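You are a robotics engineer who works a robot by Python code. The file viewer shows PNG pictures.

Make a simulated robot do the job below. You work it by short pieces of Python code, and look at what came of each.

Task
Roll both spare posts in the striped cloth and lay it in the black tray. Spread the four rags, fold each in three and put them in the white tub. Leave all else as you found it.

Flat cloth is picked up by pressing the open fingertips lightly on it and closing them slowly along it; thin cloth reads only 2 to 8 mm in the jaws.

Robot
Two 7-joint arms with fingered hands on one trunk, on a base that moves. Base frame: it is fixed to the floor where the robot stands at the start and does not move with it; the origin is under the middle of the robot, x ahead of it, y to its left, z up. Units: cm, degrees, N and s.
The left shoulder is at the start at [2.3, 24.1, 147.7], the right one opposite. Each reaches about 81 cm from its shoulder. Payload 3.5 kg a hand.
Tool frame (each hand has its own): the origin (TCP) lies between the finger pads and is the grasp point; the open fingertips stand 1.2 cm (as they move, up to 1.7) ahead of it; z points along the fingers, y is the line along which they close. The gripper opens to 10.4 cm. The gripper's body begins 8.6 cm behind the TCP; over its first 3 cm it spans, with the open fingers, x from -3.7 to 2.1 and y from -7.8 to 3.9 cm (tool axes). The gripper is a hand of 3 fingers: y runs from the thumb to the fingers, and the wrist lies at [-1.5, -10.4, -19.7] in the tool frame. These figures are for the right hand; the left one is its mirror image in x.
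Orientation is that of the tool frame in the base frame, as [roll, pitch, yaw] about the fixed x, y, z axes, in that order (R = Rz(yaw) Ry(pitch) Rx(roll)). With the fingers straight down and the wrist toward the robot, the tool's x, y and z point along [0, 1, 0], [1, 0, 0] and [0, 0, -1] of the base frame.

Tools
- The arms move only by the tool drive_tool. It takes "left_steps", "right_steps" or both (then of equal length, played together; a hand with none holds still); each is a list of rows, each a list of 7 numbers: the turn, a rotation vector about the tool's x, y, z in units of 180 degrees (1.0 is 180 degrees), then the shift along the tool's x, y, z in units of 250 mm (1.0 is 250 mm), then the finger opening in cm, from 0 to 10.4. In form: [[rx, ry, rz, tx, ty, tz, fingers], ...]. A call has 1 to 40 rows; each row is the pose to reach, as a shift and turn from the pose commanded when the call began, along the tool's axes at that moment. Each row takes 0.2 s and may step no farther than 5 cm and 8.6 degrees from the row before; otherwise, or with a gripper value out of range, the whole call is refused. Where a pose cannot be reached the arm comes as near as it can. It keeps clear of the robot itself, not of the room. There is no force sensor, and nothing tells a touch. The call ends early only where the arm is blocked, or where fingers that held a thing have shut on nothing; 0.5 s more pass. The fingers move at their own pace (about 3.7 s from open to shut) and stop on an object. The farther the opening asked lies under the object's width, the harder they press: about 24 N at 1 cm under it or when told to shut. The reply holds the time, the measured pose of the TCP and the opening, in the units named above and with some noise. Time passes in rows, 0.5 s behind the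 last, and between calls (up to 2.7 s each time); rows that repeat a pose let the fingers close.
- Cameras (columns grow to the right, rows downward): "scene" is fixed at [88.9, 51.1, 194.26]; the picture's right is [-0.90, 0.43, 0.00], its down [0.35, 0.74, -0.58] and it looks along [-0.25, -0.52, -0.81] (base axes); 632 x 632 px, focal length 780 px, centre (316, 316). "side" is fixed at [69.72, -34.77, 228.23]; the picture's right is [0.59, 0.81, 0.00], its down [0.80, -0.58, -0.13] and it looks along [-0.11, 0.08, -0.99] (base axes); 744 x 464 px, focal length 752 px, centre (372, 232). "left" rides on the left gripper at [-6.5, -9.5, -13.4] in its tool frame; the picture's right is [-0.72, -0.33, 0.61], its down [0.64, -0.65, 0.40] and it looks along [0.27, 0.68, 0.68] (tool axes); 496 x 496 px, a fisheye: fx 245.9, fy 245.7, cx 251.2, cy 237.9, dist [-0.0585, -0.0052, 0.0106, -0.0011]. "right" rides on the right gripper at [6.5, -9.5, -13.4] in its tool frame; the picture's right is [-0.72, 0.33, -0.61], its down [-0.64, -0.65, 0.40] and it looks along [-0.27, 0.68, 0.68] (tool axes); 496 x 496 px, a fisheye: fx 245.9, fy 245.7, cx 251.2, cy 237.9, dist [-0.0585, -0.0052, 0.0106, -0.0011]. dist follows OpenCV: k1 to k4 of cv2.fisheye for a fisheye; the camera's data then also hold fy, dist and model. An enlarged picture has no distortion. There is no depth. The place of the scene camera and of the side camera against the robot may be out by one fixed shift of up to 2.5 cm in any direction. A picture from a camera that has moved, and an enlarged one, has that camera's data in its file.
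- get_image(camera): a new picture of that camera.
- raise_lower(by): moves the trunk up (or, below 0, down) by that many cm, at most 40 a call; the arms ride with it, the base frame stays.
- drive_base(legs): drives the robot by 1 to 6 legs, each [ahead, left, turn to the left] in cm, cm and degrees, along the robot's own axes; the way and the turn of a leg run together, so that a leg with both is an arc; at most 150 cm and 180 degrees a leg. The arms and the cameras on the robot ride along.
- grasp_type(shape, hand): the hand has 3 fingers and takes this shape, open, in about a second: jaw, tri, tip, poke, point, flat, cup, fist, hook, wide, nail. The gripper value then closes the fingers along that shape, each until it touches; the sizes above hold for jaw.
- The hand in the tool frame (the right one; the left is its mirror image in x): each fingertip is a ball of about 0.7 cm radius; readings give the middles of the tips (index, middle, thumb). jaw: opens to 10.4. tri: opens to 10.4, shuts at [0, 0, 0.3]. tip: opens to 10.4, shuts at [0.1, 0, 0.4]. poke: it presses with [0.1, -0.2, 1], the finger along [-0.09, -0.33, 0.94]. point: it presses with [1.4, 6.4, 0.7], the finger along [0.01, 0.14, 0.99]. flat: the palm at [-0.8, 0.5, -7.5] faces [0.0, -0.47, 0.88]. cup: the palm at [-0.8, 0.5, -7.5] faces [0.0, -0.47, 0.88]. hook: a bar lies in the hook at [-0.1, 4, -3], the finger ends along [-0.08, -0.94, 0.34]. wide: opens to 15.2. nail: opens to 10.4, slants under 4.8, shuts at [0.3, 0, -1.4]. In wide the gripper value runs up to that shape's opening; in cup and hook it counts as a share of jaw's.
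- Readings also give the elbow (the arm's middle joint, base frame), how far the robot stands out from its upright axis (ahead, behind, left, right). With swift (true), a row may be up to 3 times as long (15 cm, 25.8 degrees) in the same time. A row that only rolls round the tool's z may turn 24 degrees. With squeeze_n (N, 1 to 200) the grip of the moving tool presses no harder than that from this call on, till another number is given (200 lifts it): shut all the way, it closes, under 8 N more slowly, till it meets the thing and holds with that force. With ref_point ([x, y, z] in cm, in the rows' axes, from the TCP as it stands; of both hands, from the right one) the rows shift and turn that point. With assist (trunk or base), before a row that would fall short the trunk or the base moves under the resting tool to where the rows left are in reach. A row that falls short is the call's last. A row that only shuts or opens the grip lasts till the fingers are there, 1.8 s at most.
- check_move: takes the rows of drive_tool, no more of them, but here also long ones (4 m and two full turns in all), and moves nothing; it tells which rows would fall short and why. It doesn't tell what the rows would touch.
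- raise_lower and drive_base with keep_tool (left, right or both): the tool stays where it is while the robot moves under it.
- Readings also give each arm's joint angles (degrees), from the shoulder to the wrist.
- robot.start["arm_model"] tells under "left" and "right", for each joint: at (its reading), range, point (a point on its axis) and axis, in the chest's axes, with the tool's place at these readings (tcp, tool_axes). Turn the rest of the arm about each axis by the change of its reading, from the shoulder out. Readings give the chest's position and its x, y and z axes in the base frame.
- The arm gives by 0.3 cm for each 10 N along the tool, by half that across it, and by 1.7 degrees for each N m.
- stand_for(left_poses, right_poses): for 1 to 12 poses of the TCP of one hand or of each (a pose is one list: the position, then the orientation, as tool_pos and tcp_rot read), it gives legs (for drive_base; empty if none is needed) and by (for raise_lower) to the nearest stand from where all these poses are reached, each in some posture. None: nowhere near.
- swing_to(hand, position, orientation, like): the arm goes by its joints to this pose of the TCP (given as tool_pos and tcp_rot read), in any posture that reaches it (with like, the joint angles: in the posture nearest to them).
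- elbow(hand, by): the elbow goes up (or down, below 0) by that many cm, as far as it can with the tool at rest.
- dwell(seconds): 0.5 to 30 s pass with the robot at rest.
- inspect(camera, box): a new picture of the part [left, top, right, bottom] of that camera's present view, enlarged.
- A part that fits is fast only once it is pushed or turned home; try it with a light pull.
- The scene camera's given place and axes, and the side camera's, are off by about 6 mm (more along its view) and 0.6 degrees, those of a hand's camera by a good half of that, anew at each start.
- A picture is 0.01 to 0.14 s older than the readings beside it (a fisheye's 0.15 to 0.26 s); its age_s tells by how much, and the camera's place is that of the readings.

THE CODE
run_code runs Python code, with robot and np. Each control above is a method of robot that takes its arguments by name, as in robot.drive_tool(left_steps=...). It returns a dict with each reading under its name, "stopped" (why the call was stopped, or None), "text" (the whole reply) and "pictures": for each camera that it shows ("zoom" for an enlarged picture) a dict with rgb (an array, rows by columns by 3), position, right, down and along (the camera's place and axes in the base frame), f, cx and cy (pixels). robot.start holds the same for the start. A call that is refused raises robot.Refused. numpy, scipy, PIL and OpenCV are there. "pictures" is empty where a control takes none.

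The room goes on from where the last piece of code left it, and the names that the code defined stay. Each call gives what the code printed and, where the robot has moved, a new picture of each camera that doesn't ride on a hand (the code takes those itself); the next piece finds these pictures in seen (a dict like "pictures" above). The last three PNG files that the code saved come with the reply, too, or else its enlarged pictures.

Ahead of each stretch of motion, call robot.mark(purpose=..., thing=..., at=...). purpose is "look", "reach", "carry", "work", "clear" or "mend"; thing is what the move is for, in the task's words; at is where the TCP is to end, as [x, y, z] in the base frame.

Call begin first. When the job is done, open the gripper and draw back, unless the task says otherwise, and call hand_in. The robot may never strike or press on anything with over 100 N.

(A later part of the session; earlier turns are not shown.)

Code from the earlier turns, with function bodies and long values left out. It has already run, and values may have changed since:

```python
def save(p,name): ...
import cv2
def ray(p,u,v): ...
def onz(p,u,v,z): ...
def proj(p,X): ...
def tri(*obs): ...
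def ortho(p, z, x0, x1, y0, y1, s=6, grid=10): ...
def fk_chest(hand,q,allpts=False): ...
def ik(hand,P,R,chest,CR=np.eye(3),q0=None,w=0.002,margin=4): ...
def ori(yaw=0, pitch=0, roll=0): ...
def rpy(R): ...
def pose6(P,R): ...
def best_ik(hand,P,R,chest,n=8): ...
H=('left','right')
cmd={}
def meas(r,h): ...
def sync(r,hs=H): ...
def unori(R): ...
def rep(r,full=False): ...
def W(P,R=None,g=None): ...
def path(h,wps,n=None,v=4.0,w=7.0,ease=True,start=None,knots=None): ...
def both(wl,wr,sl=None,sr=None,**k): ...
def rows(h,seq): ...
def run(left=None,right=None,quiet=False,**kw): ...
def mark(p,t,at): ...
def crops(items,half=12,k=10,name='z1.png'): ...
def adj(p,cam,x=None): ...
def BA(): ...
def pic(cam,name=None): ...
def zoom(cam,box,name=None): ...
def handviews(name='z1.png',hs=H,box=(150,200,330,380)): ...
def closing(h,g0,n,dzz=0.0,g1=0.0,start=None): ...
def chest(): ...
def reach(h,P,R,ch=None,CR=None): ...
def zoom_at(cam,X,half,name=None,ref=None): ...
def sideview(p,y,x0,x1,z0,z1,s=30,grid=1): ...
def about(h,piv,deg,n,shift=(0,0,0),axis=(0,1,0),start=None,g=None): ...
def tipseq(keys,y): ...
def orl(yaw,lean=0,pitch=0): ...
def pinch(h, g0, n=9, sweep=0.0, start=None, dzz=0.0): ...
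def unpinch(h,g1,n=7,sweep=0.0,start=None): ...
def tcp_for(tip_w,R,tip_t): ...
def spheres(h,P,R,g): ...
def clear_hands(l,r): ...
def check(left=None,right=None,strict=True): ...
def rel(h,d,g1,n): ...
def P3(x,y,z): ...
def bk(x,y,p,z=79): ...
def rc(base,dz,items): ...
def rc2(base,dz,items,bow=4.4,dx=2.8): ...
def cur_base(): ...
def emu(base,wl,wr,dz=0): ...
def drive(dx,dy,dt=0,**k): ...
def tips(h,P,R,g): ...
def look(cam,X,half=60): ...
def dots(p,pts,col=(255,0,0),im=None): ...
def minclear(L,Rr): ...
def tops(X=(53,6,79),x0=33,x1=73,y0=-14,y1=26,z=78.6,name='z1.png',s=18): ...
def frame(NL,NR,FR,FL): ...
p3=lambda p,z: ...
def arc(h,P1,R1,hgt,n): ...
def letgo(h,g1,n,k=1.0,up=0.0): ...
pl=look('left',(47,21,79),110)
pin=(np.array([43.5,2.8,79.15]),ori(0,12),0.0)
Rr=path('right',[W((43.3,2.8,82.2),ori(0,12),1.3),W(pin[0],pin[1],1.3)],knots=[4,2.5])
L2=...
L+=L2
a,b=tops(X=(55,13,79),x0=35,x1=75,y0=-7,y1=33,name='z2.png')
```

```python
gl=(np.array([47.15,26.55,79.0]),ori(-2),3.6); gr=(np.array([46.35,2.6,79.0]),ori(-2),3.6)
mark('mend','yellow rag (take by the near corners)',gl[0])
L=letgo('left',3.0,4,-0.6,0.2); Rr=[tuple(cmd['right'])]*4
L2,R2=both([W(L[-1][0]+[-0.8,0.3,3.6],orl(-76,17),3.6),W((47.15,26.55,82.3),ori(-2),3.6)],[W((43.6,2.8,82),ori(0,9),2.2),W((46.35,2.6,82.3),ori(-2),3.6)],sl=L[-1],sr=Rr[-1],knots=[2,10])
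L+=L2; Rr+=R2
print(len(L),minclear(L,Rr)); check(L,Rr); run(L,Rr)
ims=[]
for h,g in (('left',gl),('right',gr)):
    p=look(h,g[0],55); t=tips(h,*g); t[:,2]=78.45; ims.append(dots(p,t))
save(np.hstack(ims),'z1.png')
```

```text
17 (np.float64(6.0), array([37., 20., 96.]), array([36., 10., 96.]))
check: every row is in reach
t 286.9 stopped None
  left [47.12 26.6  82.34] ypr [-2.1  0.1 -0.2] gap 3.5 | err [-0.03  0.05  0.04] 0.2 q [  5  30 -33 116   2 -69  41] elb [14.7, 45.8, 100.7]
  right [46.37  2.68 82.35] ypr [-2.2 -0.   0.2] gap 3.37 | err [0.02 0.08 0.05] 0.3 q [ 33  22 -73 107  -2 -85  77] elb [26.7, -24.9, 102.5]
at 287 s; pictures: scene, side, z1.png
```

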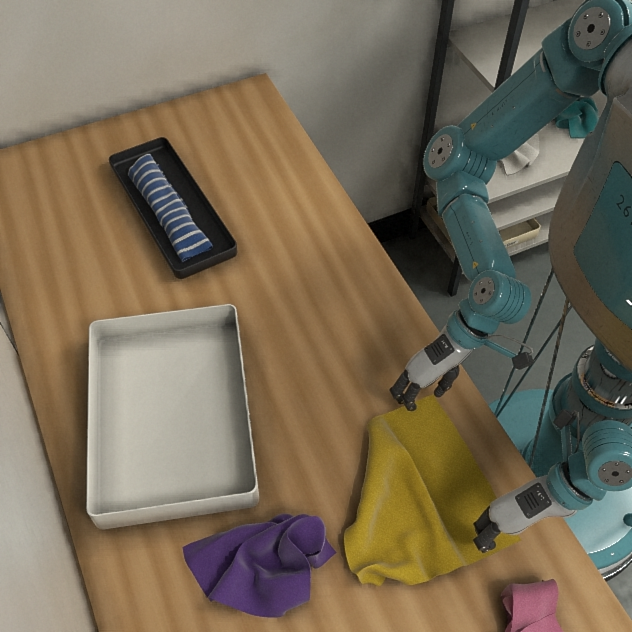

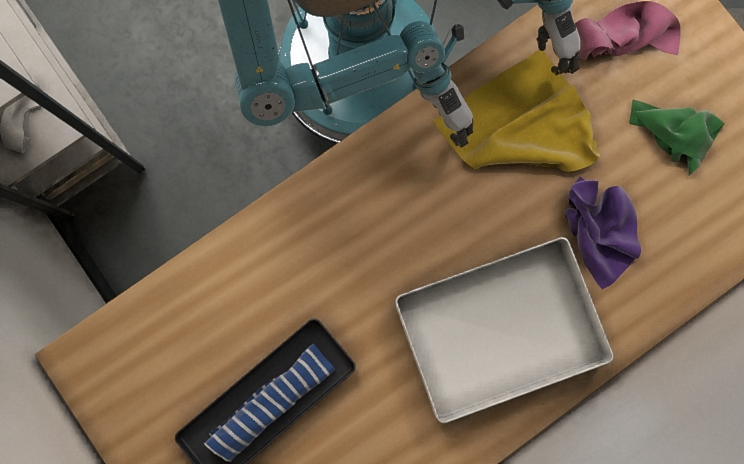

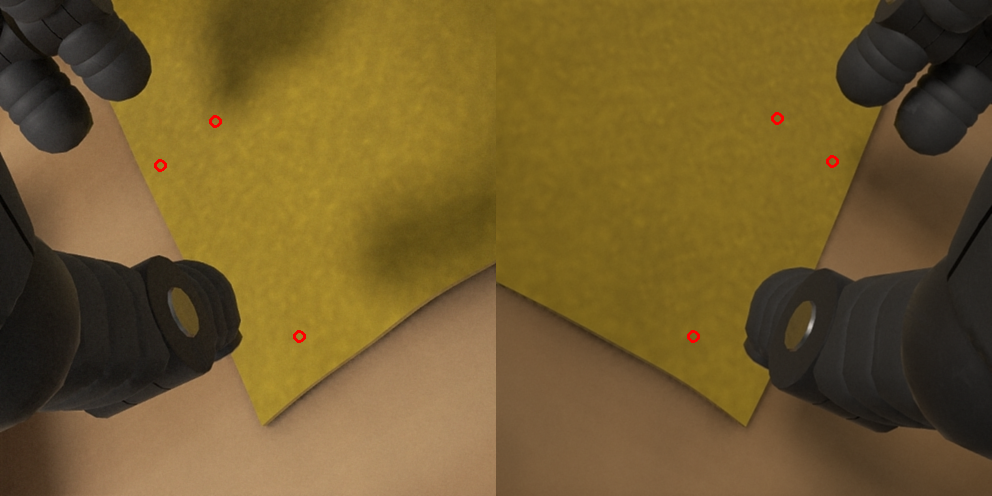

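```python
L=path('left',[gl],n=3)+pinch('left',3.6,10,-0.4,start=gl); Rr=path('right',[gr],n=3)+pinch('right',3.6,10,-0.4,start=gr)
run(L,Rr,squeeze_n=20); handviews('z1.png',box=(180,220,310,350))
```

```text
t 291.6 stopped None
  left [46.48 26.49 79.17] ypr [-2.2  0.4 -0.4] gap 0.55 | err [ 0.05 -0.09  0.17] 0.6 q [  3  29 -34 111  -1 -63  42] elb [13.6, 45.2, 100.4]
  right [45.7   2.68 79.18] ypr [-2.2  0.2  0.1] gap 0.73 | err [0.07 0.05 0.18] 0.3 q [ 31  22 -75 102  -5 -80  79] elb [25.8, -24.6, 101.9]
at 292 s; pictures: scene, side, z1.png
```

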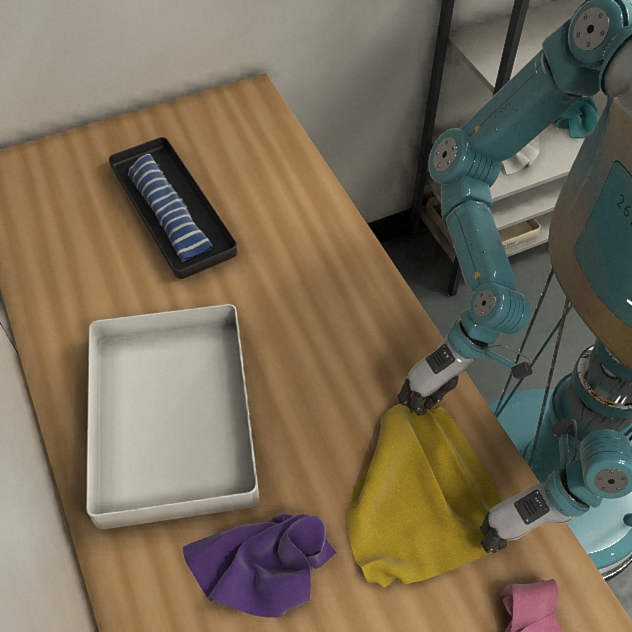

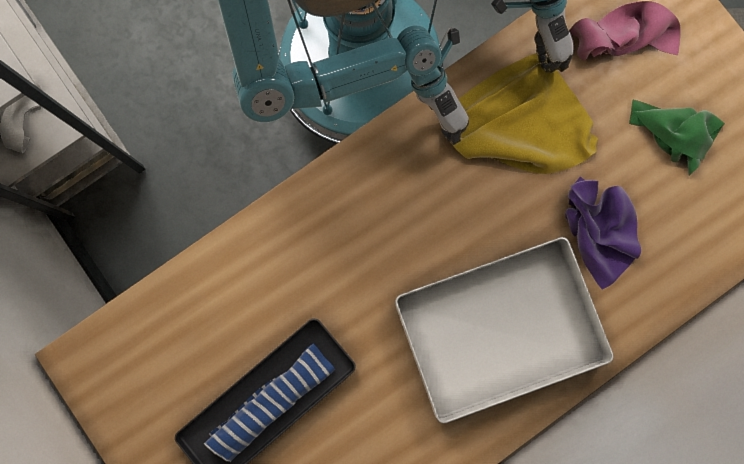

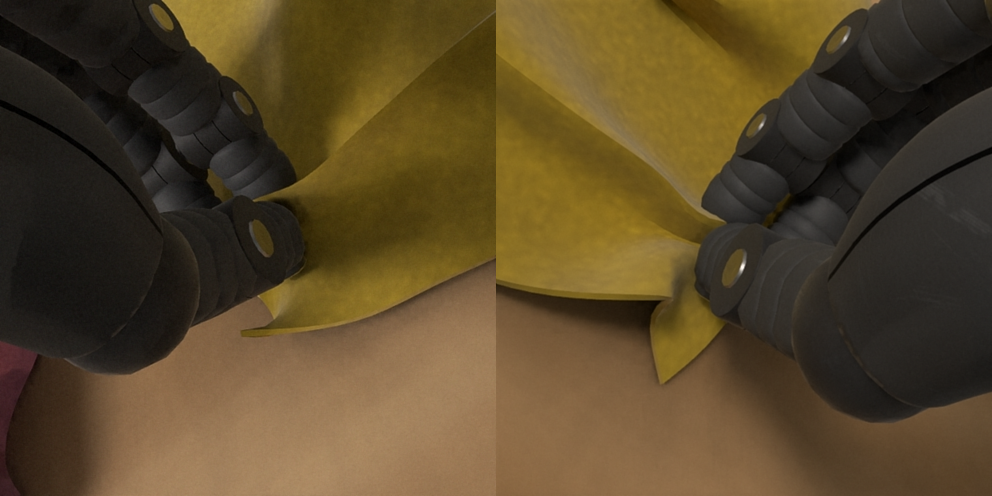

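```python
mark('work','yellow rag (hang out)',(59,21,106))
L,Rr=both([W((51,25.5,90),ori(-2,-6),0),W((59,21,106),ori(0,-12))],[W((50.5,1.6,90),ori(-2,-6),0),W((59,-2.9,106),ori(0,-12))],knots=[4.5,7])
print(len(L),minclear(L,Rr)); check(L,Rr); run(L,Rr)
zs=zoom_at('scene',[60,9,93],130,'z1.png'); 
zl=look('left',(60,9,90),130); zr=look('right',(60,9,90),130)
save(np.hstack([zl['rgb'],zr['rgb']]),'z2.png')
```

```text
12 (np.float64(5.9), array([38., 20., 97.]), array([38., 10., 97.]))
check: every row is in reach
t 294.4 stopped None
  left [ 58.99  21.03 105.99] ypr [ -0.1 -12.    0. ] gap 0.28 | err [-0.01  0.03 -0.01] 0.1 q [  55   13  -32   99   26 -113   37] elb [36.4, 37.5, 110.5]
  right [ 59.04  -2.88 106.02] ypr [ -0.  -12.1   0. ] gap 0.41 | err [0.04 0.02 0.02] 0.1 q [  64   20  -49   98   40 -106   51] elb [38.2, -24.4, 114.7]
at 297 s; pictures: scene, side, z1.png, z2.png
```

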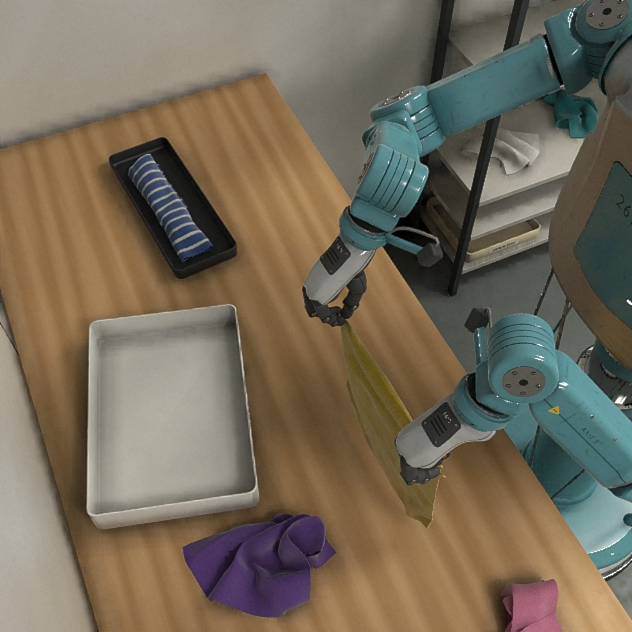

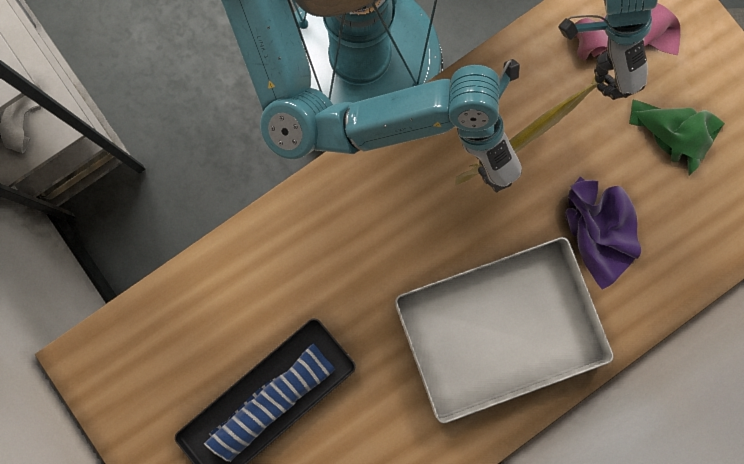

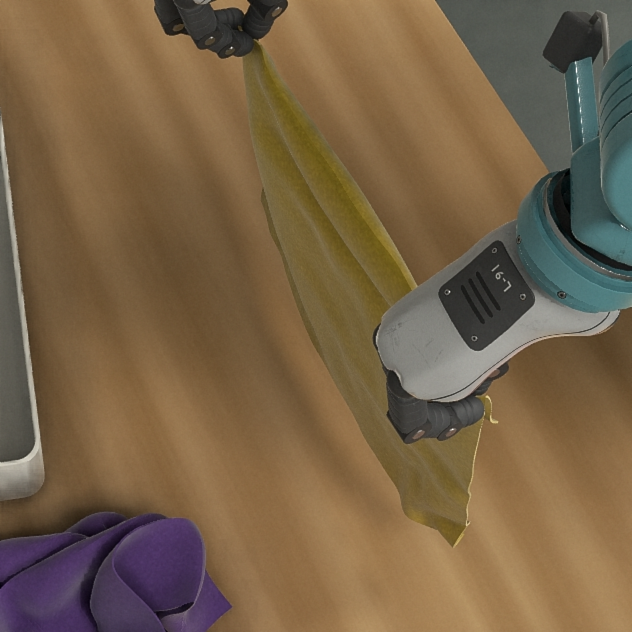

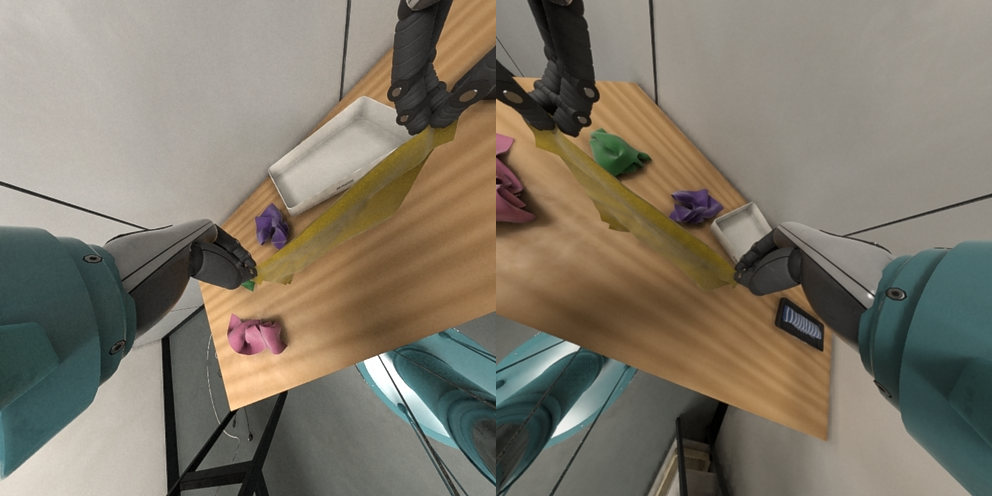

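```python
zd=zoom_at('side',[60,9,93],70,'z1.png')
zl=look('left',(60,9,86),75); zr=look('right',(60,9,86),75)
save(np.hstack([zl['rgb'],zr['rgb']]),'z2.png')
def onx(p,u,v,x):
    a=onz(p,u,v,70.); b=onz(p,u,v,100.); t=(x-a[0])/(b[0]-a[0]); return a+(b-a)*t
def ony(p,u,v,y):
    a=onz(p,u,v,70.); b=onz(p,u,v,100.); t=(y-a[1])/(b[1]-a[1]); return a+(b-a)*t
print(ony(zs,456,546,22.6),ony(zs,262,192,-4.5))
```

```text
[57.39 22.6  85.55] [56.45 -4.5  83.85]
at 297 s; pictures: z1.png, z2.png
```

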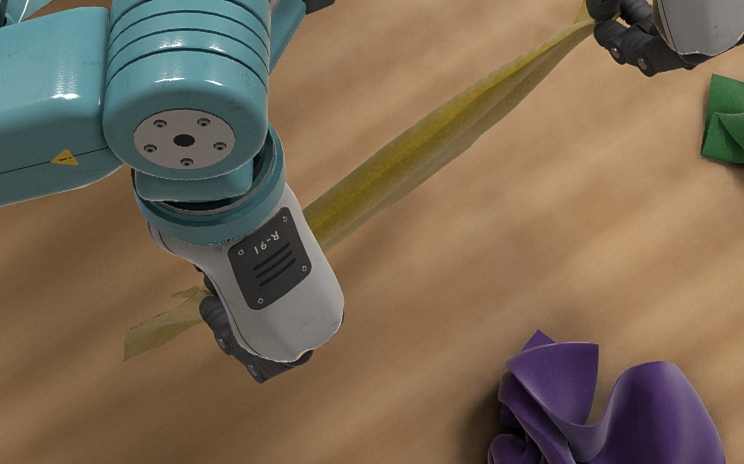

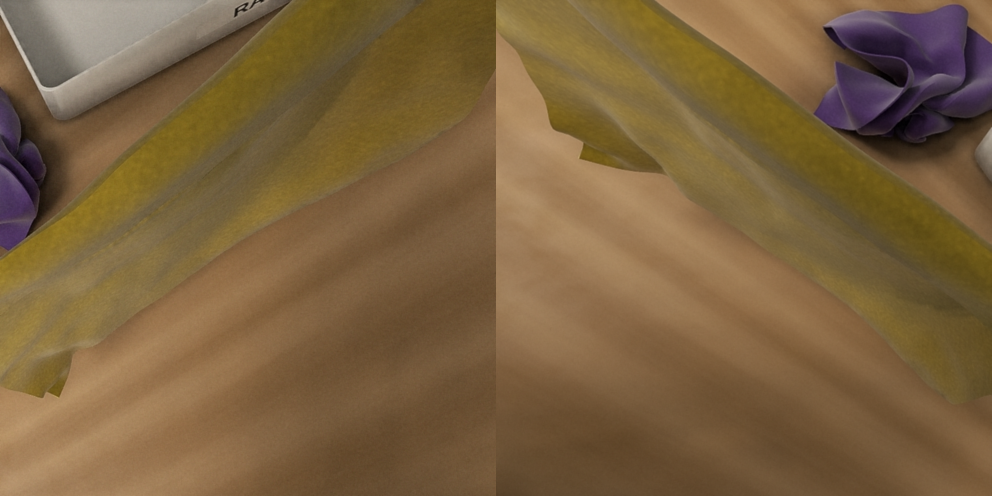

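```python
print('RB',tri((zd,125,360),(zs,262,192)))
print('LB',tri((zl,58,397),(zs,456,546)),tri((zl,45,397),(zs,456,546)),tri((zl,58,397),(zr,84,158)),tri((zs,456,546),(zr,84,158)))
a=zoom_at('scene',[58,21,86],40,'z1.png')
save(np.hstack([look('left',(58,21,85),25)['rgb'],look('right',(58,21,85),25)['rgb']]),'z2.png')
```

```text
RB (array([56.76, -4.36, 84.21]), [0.2, 0.2])
LB (array([56.58, 21.9 , 82.85]), [0.02, 0.02]) (array([56.97, 22.35, 84.37]), [0.1, 0.1]) (array([56.37, 21.6 , 84.46]), [0.02, 0.02]) (array([56.59, 22.07, 83.33]), [0.16, 0.16])
at 297 s; pictures: z1.png, z2.png
```

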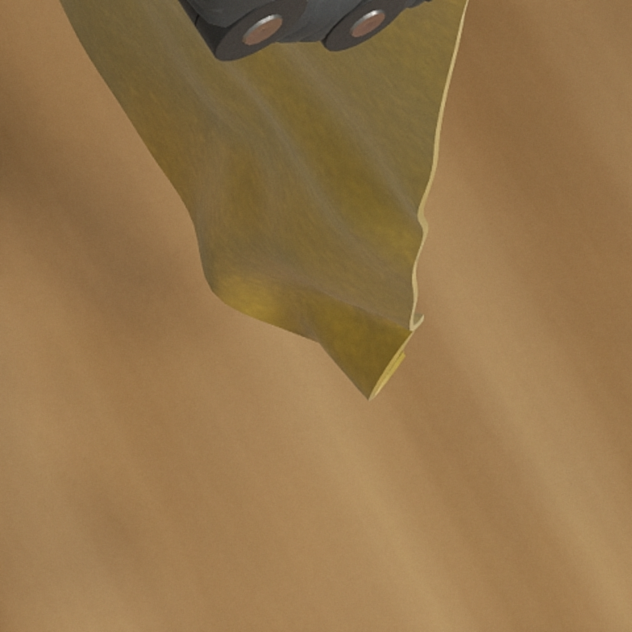

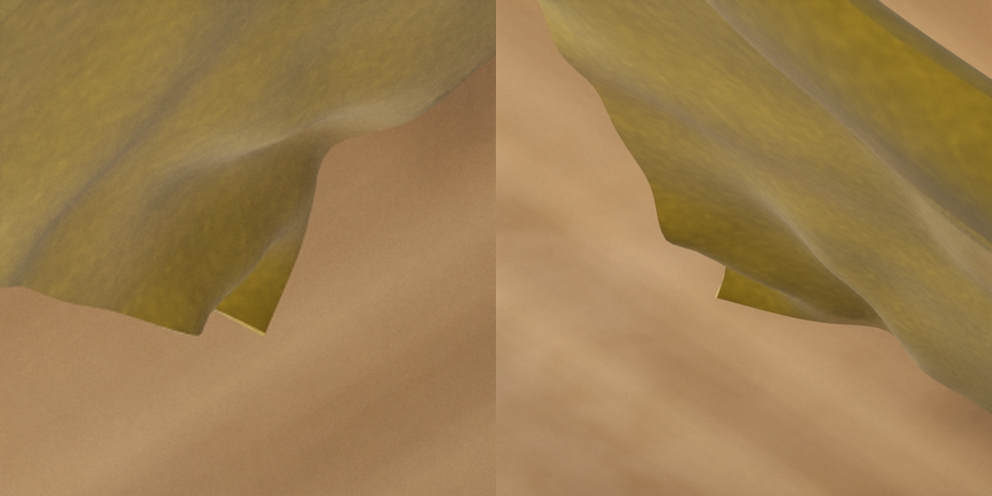

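```python
mark('work','yellow rag (fold in three)',(56,21,80))
def two(wps,yl,yr,knots=None,**k):
    return both([W((x,yl,z),ori(0,p)) for x,z,p in wps],[W((x,yr,z),ori(0,p)) for x,z,p in wps],knots=knots,**k)
L,Rr=two([(63.5,103,-10),(62,100,-8),(52.3,91.4,-8)],21,-2.9,knots=[2.6,1.5,5])
print(len(L)); check(L,Rr); run(L,Rr)
zs=zoom_at('scene',[56,12,83],100,'z1.png'); zd=zoom_at('side',[56,9,83],65,'z2.png')
zl=look('left',(55,18,80),90); zr=look('right',(55,0,80),90)
save(np.hstack([zl['rgb'],zr['rgb']]),'z3.png')
```

```text
10
check: every row is in reach
t 299.0 stopped None
  left [52.22 21.09 91.36] ypr [-0.2 -8.2 -0.1] gap 0.28 | err [-0.08  0.09 -0.04] 0.3 q [ 29  21 -39 112  14 -95  42] elb [26.1, 41.0, 102.4]
  right [52.3  -2.87 91.42] ypr [ 0.  -7.9  0.1] gap 0.41 | err [-0.    0.03  0.02] 0.1 q [ 43  28 -58 111  23 -92  60] elb [30.7, -28.0, 106.8]
at 300 s; pictures: scene, side, z1.png, z2.png, z3.png
```

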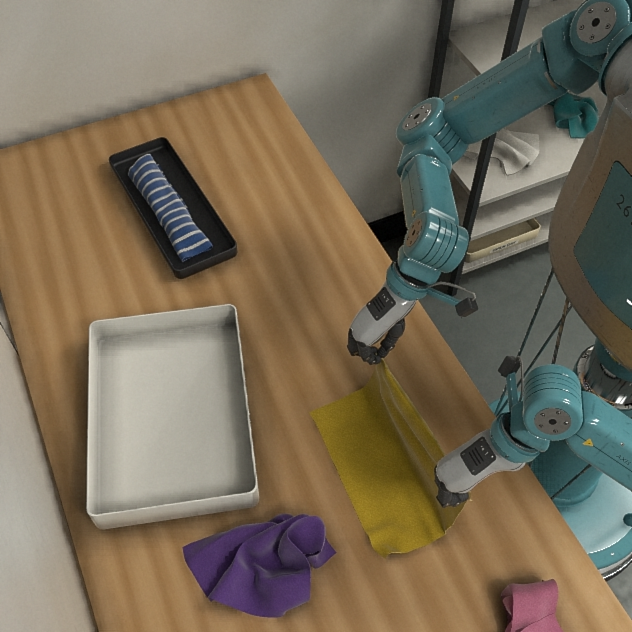

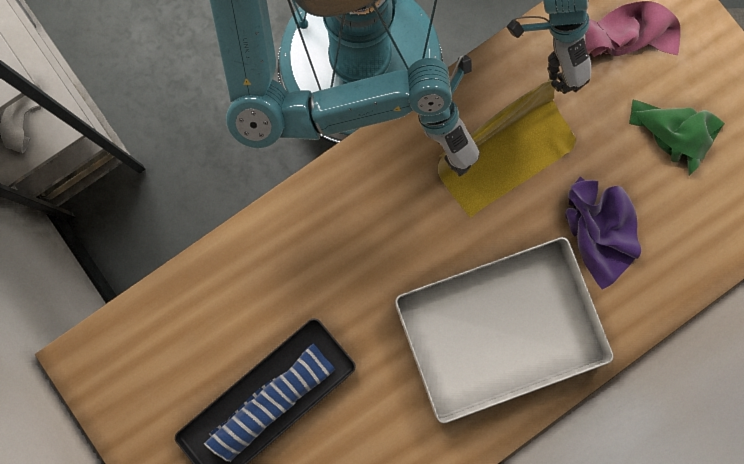

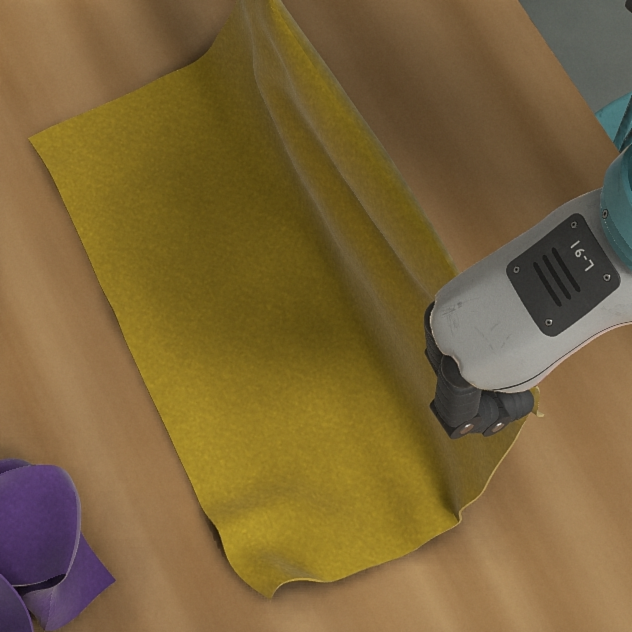

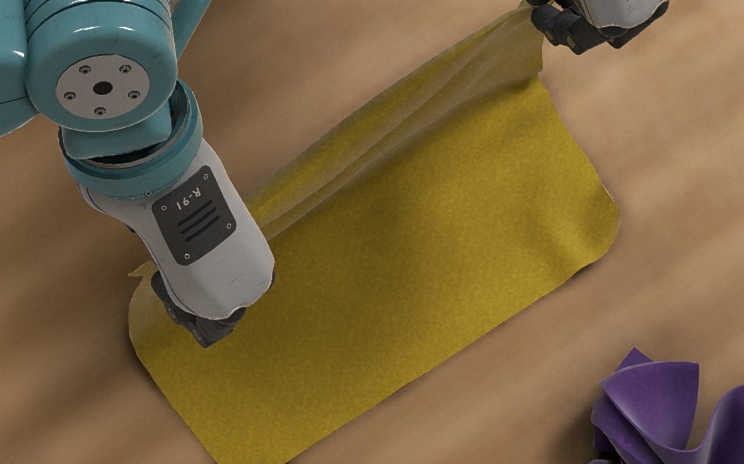

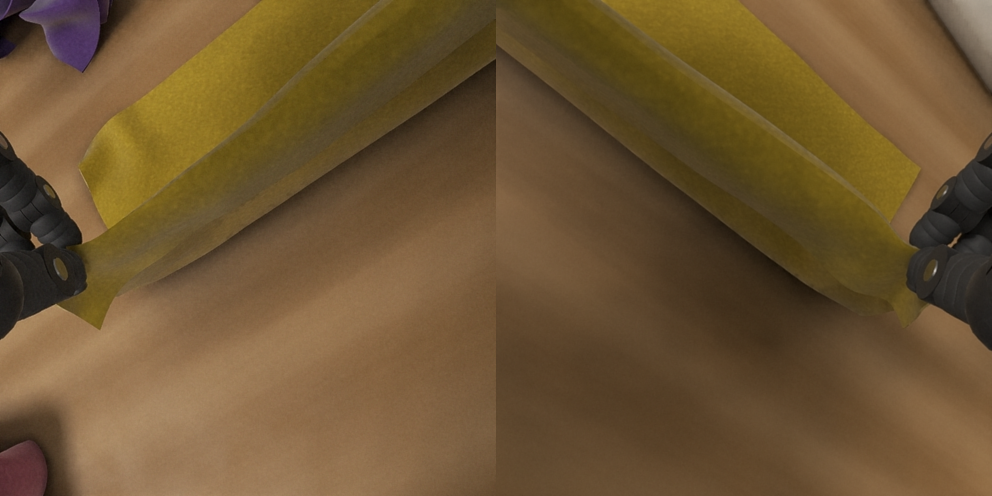

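```python
save(np.hstack([ortho(zd,78.45,45,70,-8,27,s=20,grid=5),ortho(zs,78.45,45,70,-8,27,s=20,grid=5)]),'z1.png')
print(onz(zs,29,138,78.45),onz(zs,212,528,78.45),onz(zs,271,597,78.6))
for uv in [(460,520),(462,512),(480,495),(505,455),(522,425),(440,535),(400,557)]: print(uv,ony(zs,*uv,22.5))
for uv in [(195,62),(212,45),(228,20)]: print(uv,ony(zs,*uv,-4.6))
```

```text
[63.43 -4.77 78.45] [64.36 17.91 78.45] [63.4  22.06 78.6 ]
(460, 520) [53.32 22.5  78.06]
(462, 512) [53.41 22.5  79.24]
(480, 495) [52.65 22.5  80.62]
(505, 455) [52.08 22.5  85.07]
(522, 425) [51.79 22.5  88.36]
(440, 535) [54.29 22.5  77.14]
(400, 557) [56.44 22.5  76.67]
(195, 62) [53.79 -4.6  79.59]
(212, 45) [52.84 -4.6  80.68]
(228, 20) [52.03 -4.6  82.67]
at 300 s; pictures: z1.png
```

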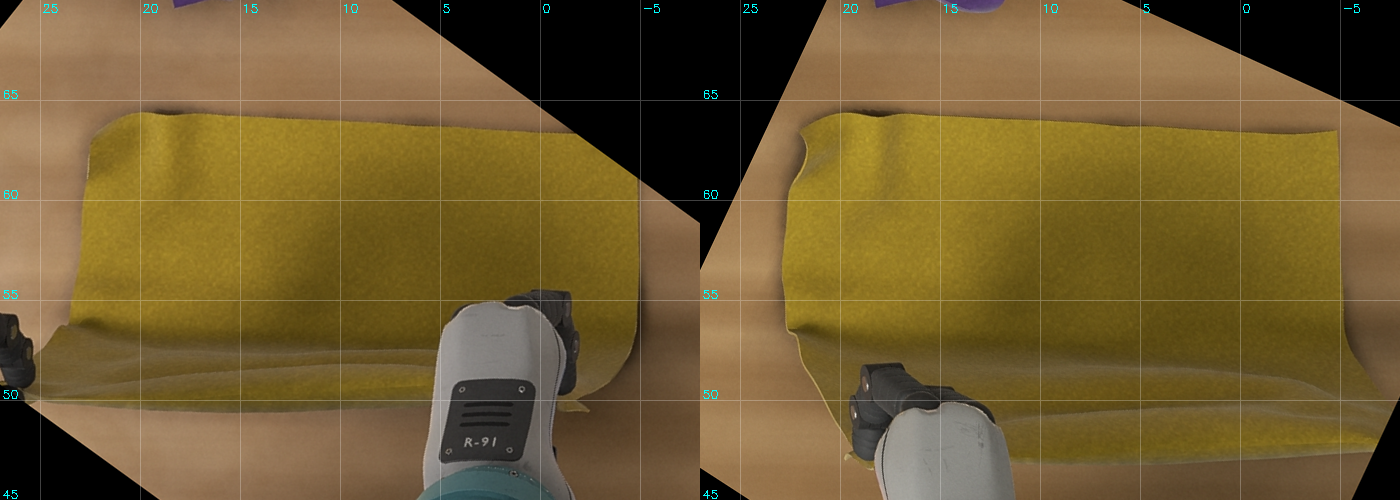

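```python
def two(wps,yl,yr,sk=0.0,knots=None,**k):
    return both([W((x+sk,yl,z),ori(0,p)) for x,z,p in wps],[W((x-sk,yr,z),ori(0,p)) for x,z,p in wps],knots=knots,**k)
L,Rr=two([(56,92.8,-6),(60.2,89,-3),(64,85,0)],21,-2.9,sk=0.45,knots=[2.2,2.6,3])
print(len(L)); check(L,Rr); run(L,Rr)
zs=zoom_at('scene',[60,12,81],100,'z1.png'); zd=zoom_at('side',[60,9,81],75)
save(np.hstack([ortho(zd,78.7,48,73,-8,27,s=20,grid=5),ortho(zs,78.7,48,73,-8,27,s=20,grid=5)]),'z2.png')
zl=look('left',(59,18,80),90); zr=look('right',(59,0,80),90)
save(np.hstack([zl['rgb'],zr['rgb']]),'z3.png')
```

```text
8
check: every row is in reach
t 301.6 stopped None
  left [64.36 21.05 85.02] ypr [-0.2 -0.1  0. ] gap 0.28 | err [-0.09  0.05  0.02] 0.2 q [ 38  14 -41  78   9 -67  38] elb [30.21, 37.4, 103.9]
  right [63.53 -2.89 85.04] ypr [-0.  -0.  -0.2] gap 0.39 | err [-0.02  0.01  0.04] 0.2 q [ 47  19 -60  79  16 -66  54] elb [33.0, -23.6, 106.9]
at 302 s; pictures: scene, side, z1.png, z2.png, z3.png
```

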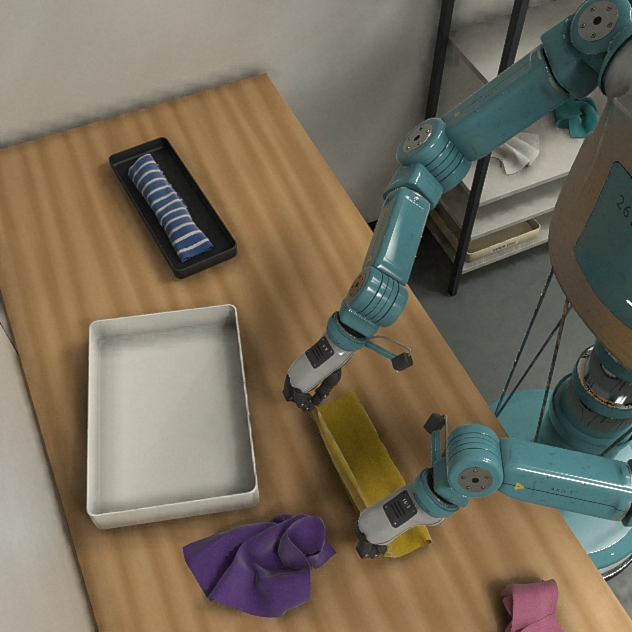

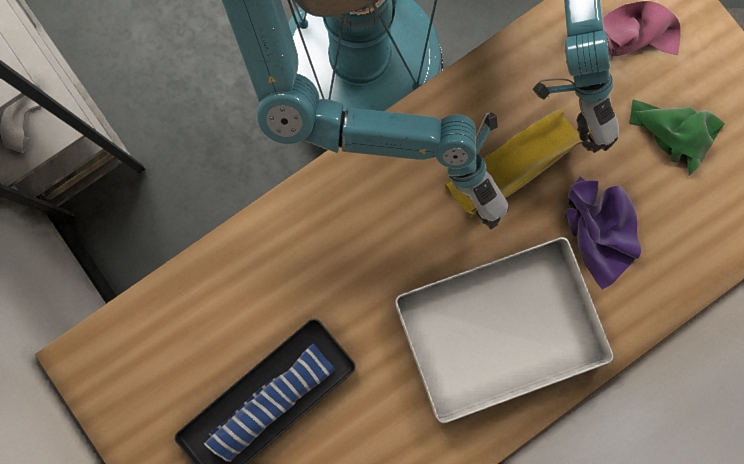

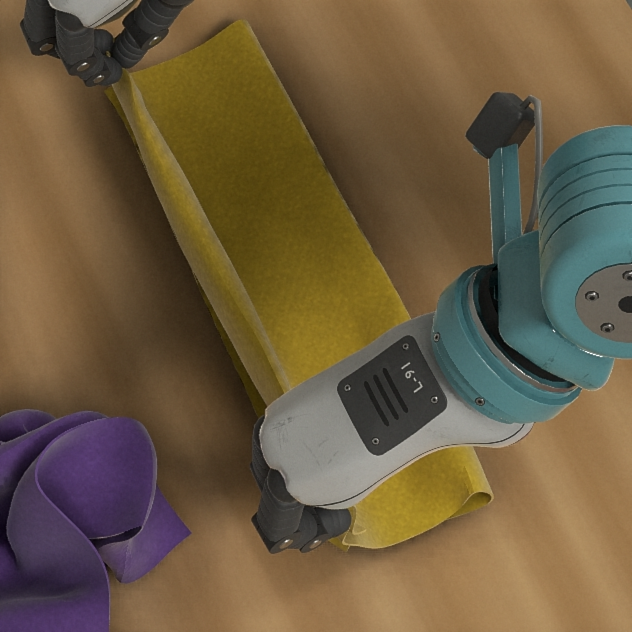

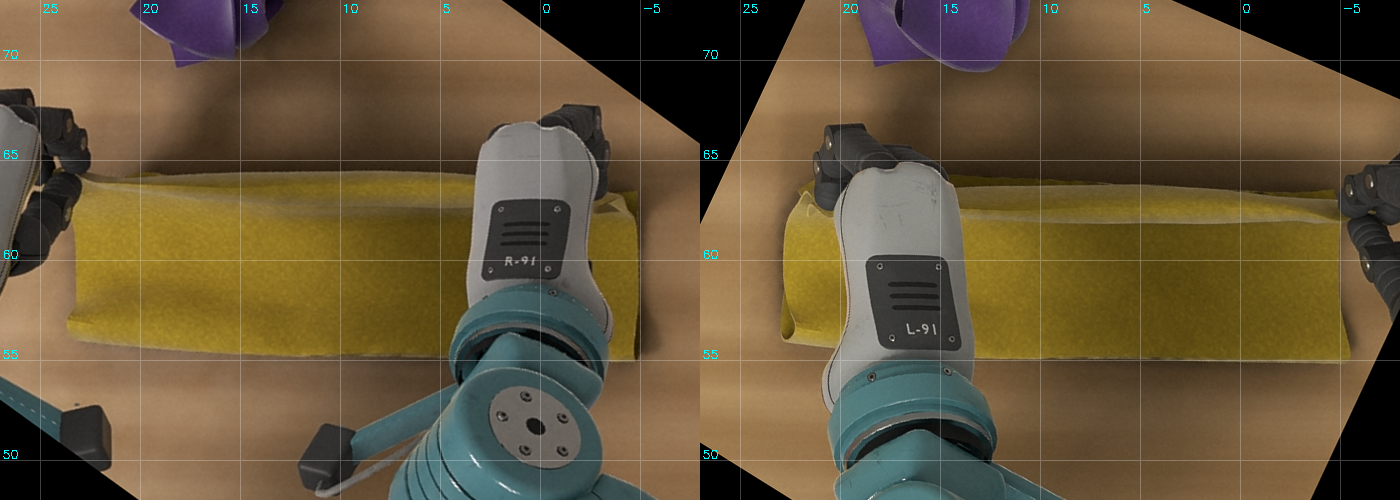

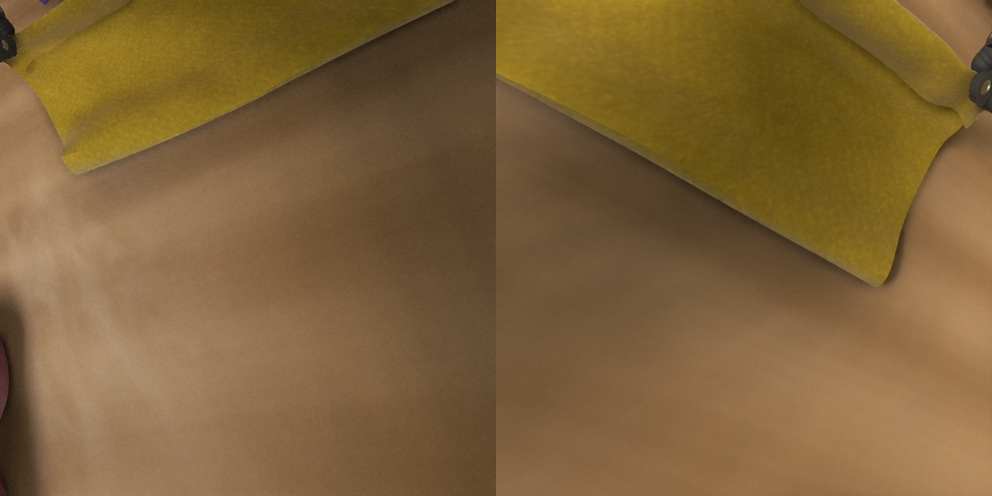

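```python
a=zoom_at('scene',[63,21,82],35,'z1.png')
zl=look('left',(63,12,83),90); zr=look('right',(63,6,83),90)
save(np.hstack([zl['rgb'],zr['rgb']]),'z2.png')
```

```text
at 302 s; pictures: z1.png, z2.png
```

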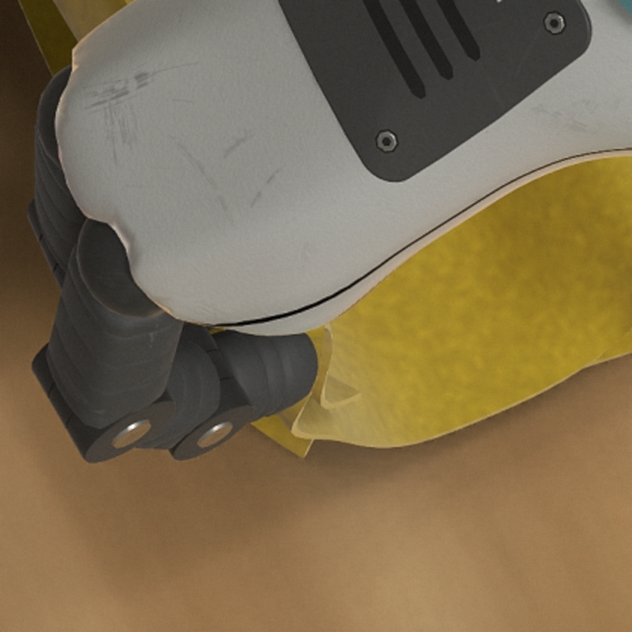

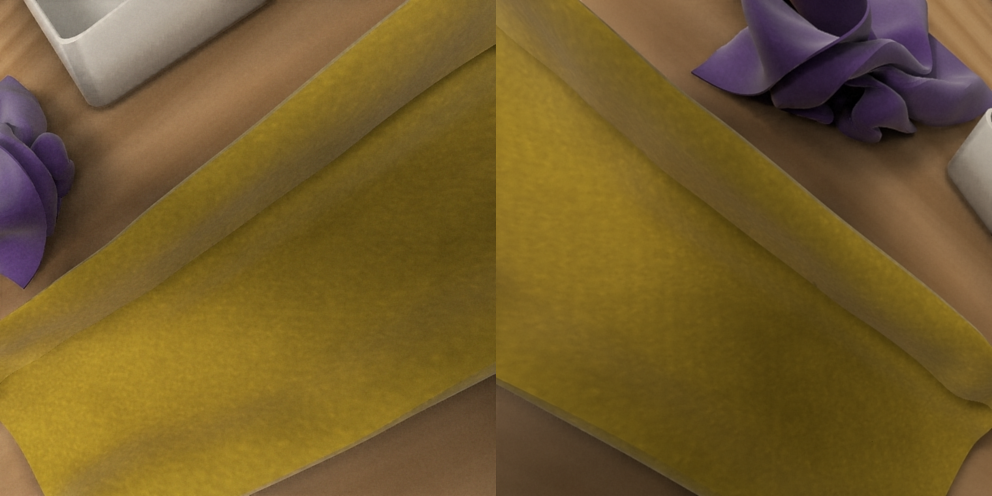

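```python
L,Rr=two([(63.6,83.6,-8),(59.3,82.5,-22),(59.3,81.3,-18),(60.4,80.2,-5)],21,-2.9,sk=0.45,knots=[1.7,3,1.3,2.3])
print(len(L)); check(L,Rr); run(L,Rr)
zs=zoom_at('scene',[60,12,81],100,'z1.png'); zd=zoom_at('side',[60,9,81],75)
save(np.hstack([ortho(zd,79,48,73,-8,27,s=20,grid=5),ortho(zs,79,48,73,-8,27,s=20,grid=5)]),'z2.png')
zl=look('left',(59,16,80),90); zr=look('right',(59,2,80),90)
save(np.hstack([zl['rgb'],zr['rgb']]),'z3.png')
```

```text
9
check: every row is in reach
t 304.0 stopped None
  left [60.82 21.06 80.24] ypr [-0.1 -4.9  0.1] gap 0.28 | err [-0.03  0.06  0.04] 0.2 q [ 34  14 -41  76   9 -65  38] elb [28.4, 37.2, 102.6]
  right [59.92 -2.84 80.28] ypr [-0.  -5.1 -0.1] gap 0.38 | err [-0.03  0.06  0.08] 0.1 q [ 43  19 -62  78  16 -65  55] elb [31.5, -23.6, 105.5]
at 304 s; pictures: scene, side, z1.png, z2.png, z3.png
```

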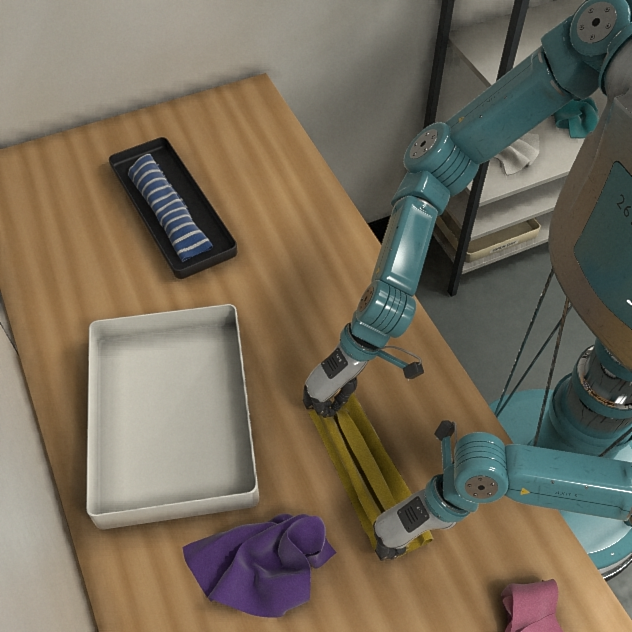

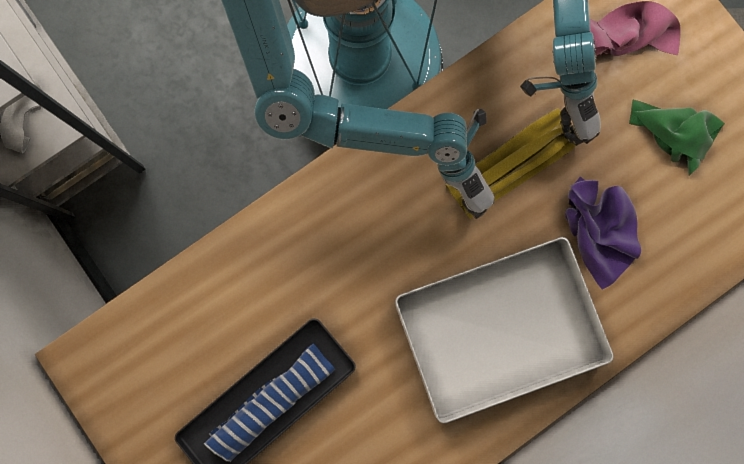

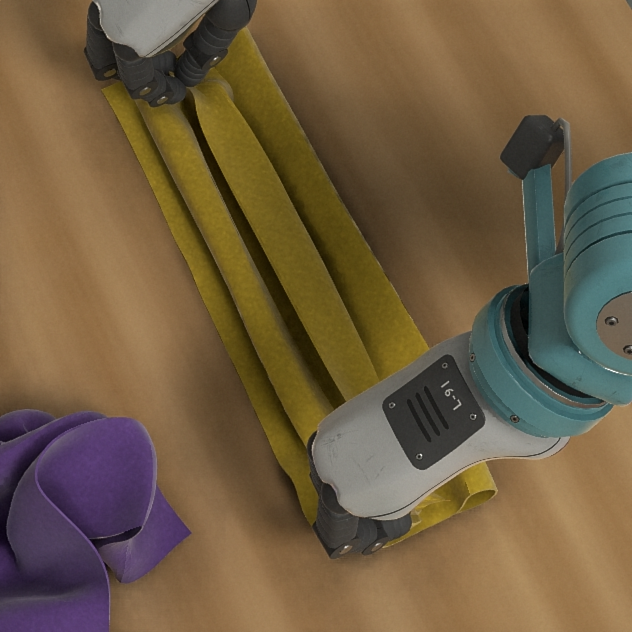

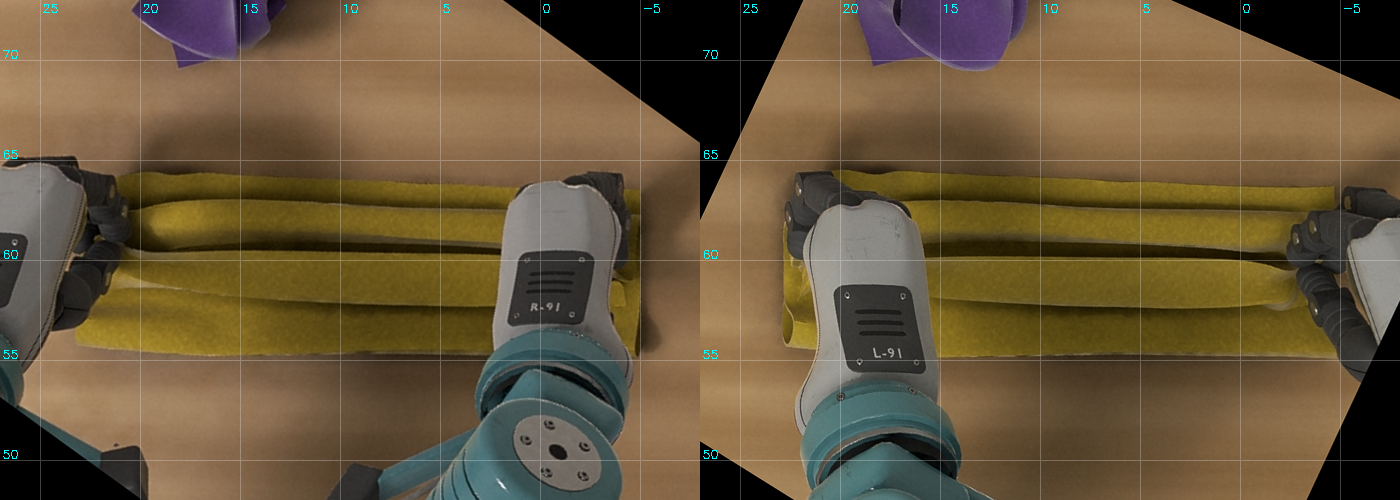

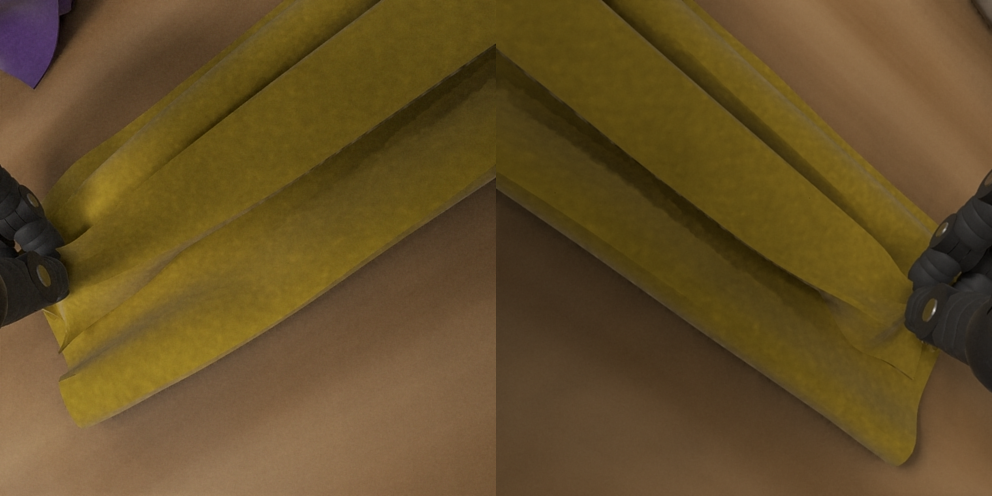

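```python
mark('clear','yellow rag',(59.8,21,84))
S={}
for h in H:
    P,R,_=cmd[h]; st=(np.array([P[0],P[1],79.65]),ori(-2,0),0.0)
    s=[st]+unpinch(h,4.0,8,0.25,start=st); s+=[s[-1]]
    s+=path(h,[W(s[-1][0]+[0,0,4.5],None,4.6)],start=s[-1],n=3); S[h]=s
run(S['left'],S['right'])
def stripviews(X,x0,x1,y0,y1,z=79):
    zs=zoom_at('scene',X,100,'z1.png'); zd=zoom_at('side',X,75)
    save(np.hstack([ortho(zd,z,x0,x1,y0,y1,s=20,grid=5),ortho(zs,z,x0,x1,y0,y1,s=20,grid=5)]),'z2.png')
    zl=look('left',cmd['left'][0]*[1,1,0]+[0,-3,79],90); zr=look('right',cmd['right'][0]*[1,1,0]+[0,3,79],90)
    save(np.hstack([zl['rgb'],zr['rgb']]),'z3.png'); return zs,zd,zl,zr
zs,zd,zl,zr=stripviews([60,10,80],48,73,-8,27)
```

```text
t 308.5 stopped None
  left [60.33 21.12 84.09] ypr [-1.9 -0.  -0.1] gap 4.54 | err [-0.02  0.1  -0.06] 0.1 q [ 32  18 -42  88   8 -68  40] elb [27.3, 39.4, 102.4]
  right [59.42 -2.84 84.15] ypr [-2.1  0.1  0.1] gap 4.58 | err [-0.03  0.04  0.  ] 0.2 q [ 41  22 -60  89  11 -71  60] elb [30.6, -25.1, 105.3]
at 309 s; pictures: scene, side, z1.png, z2.png, z3.png
```

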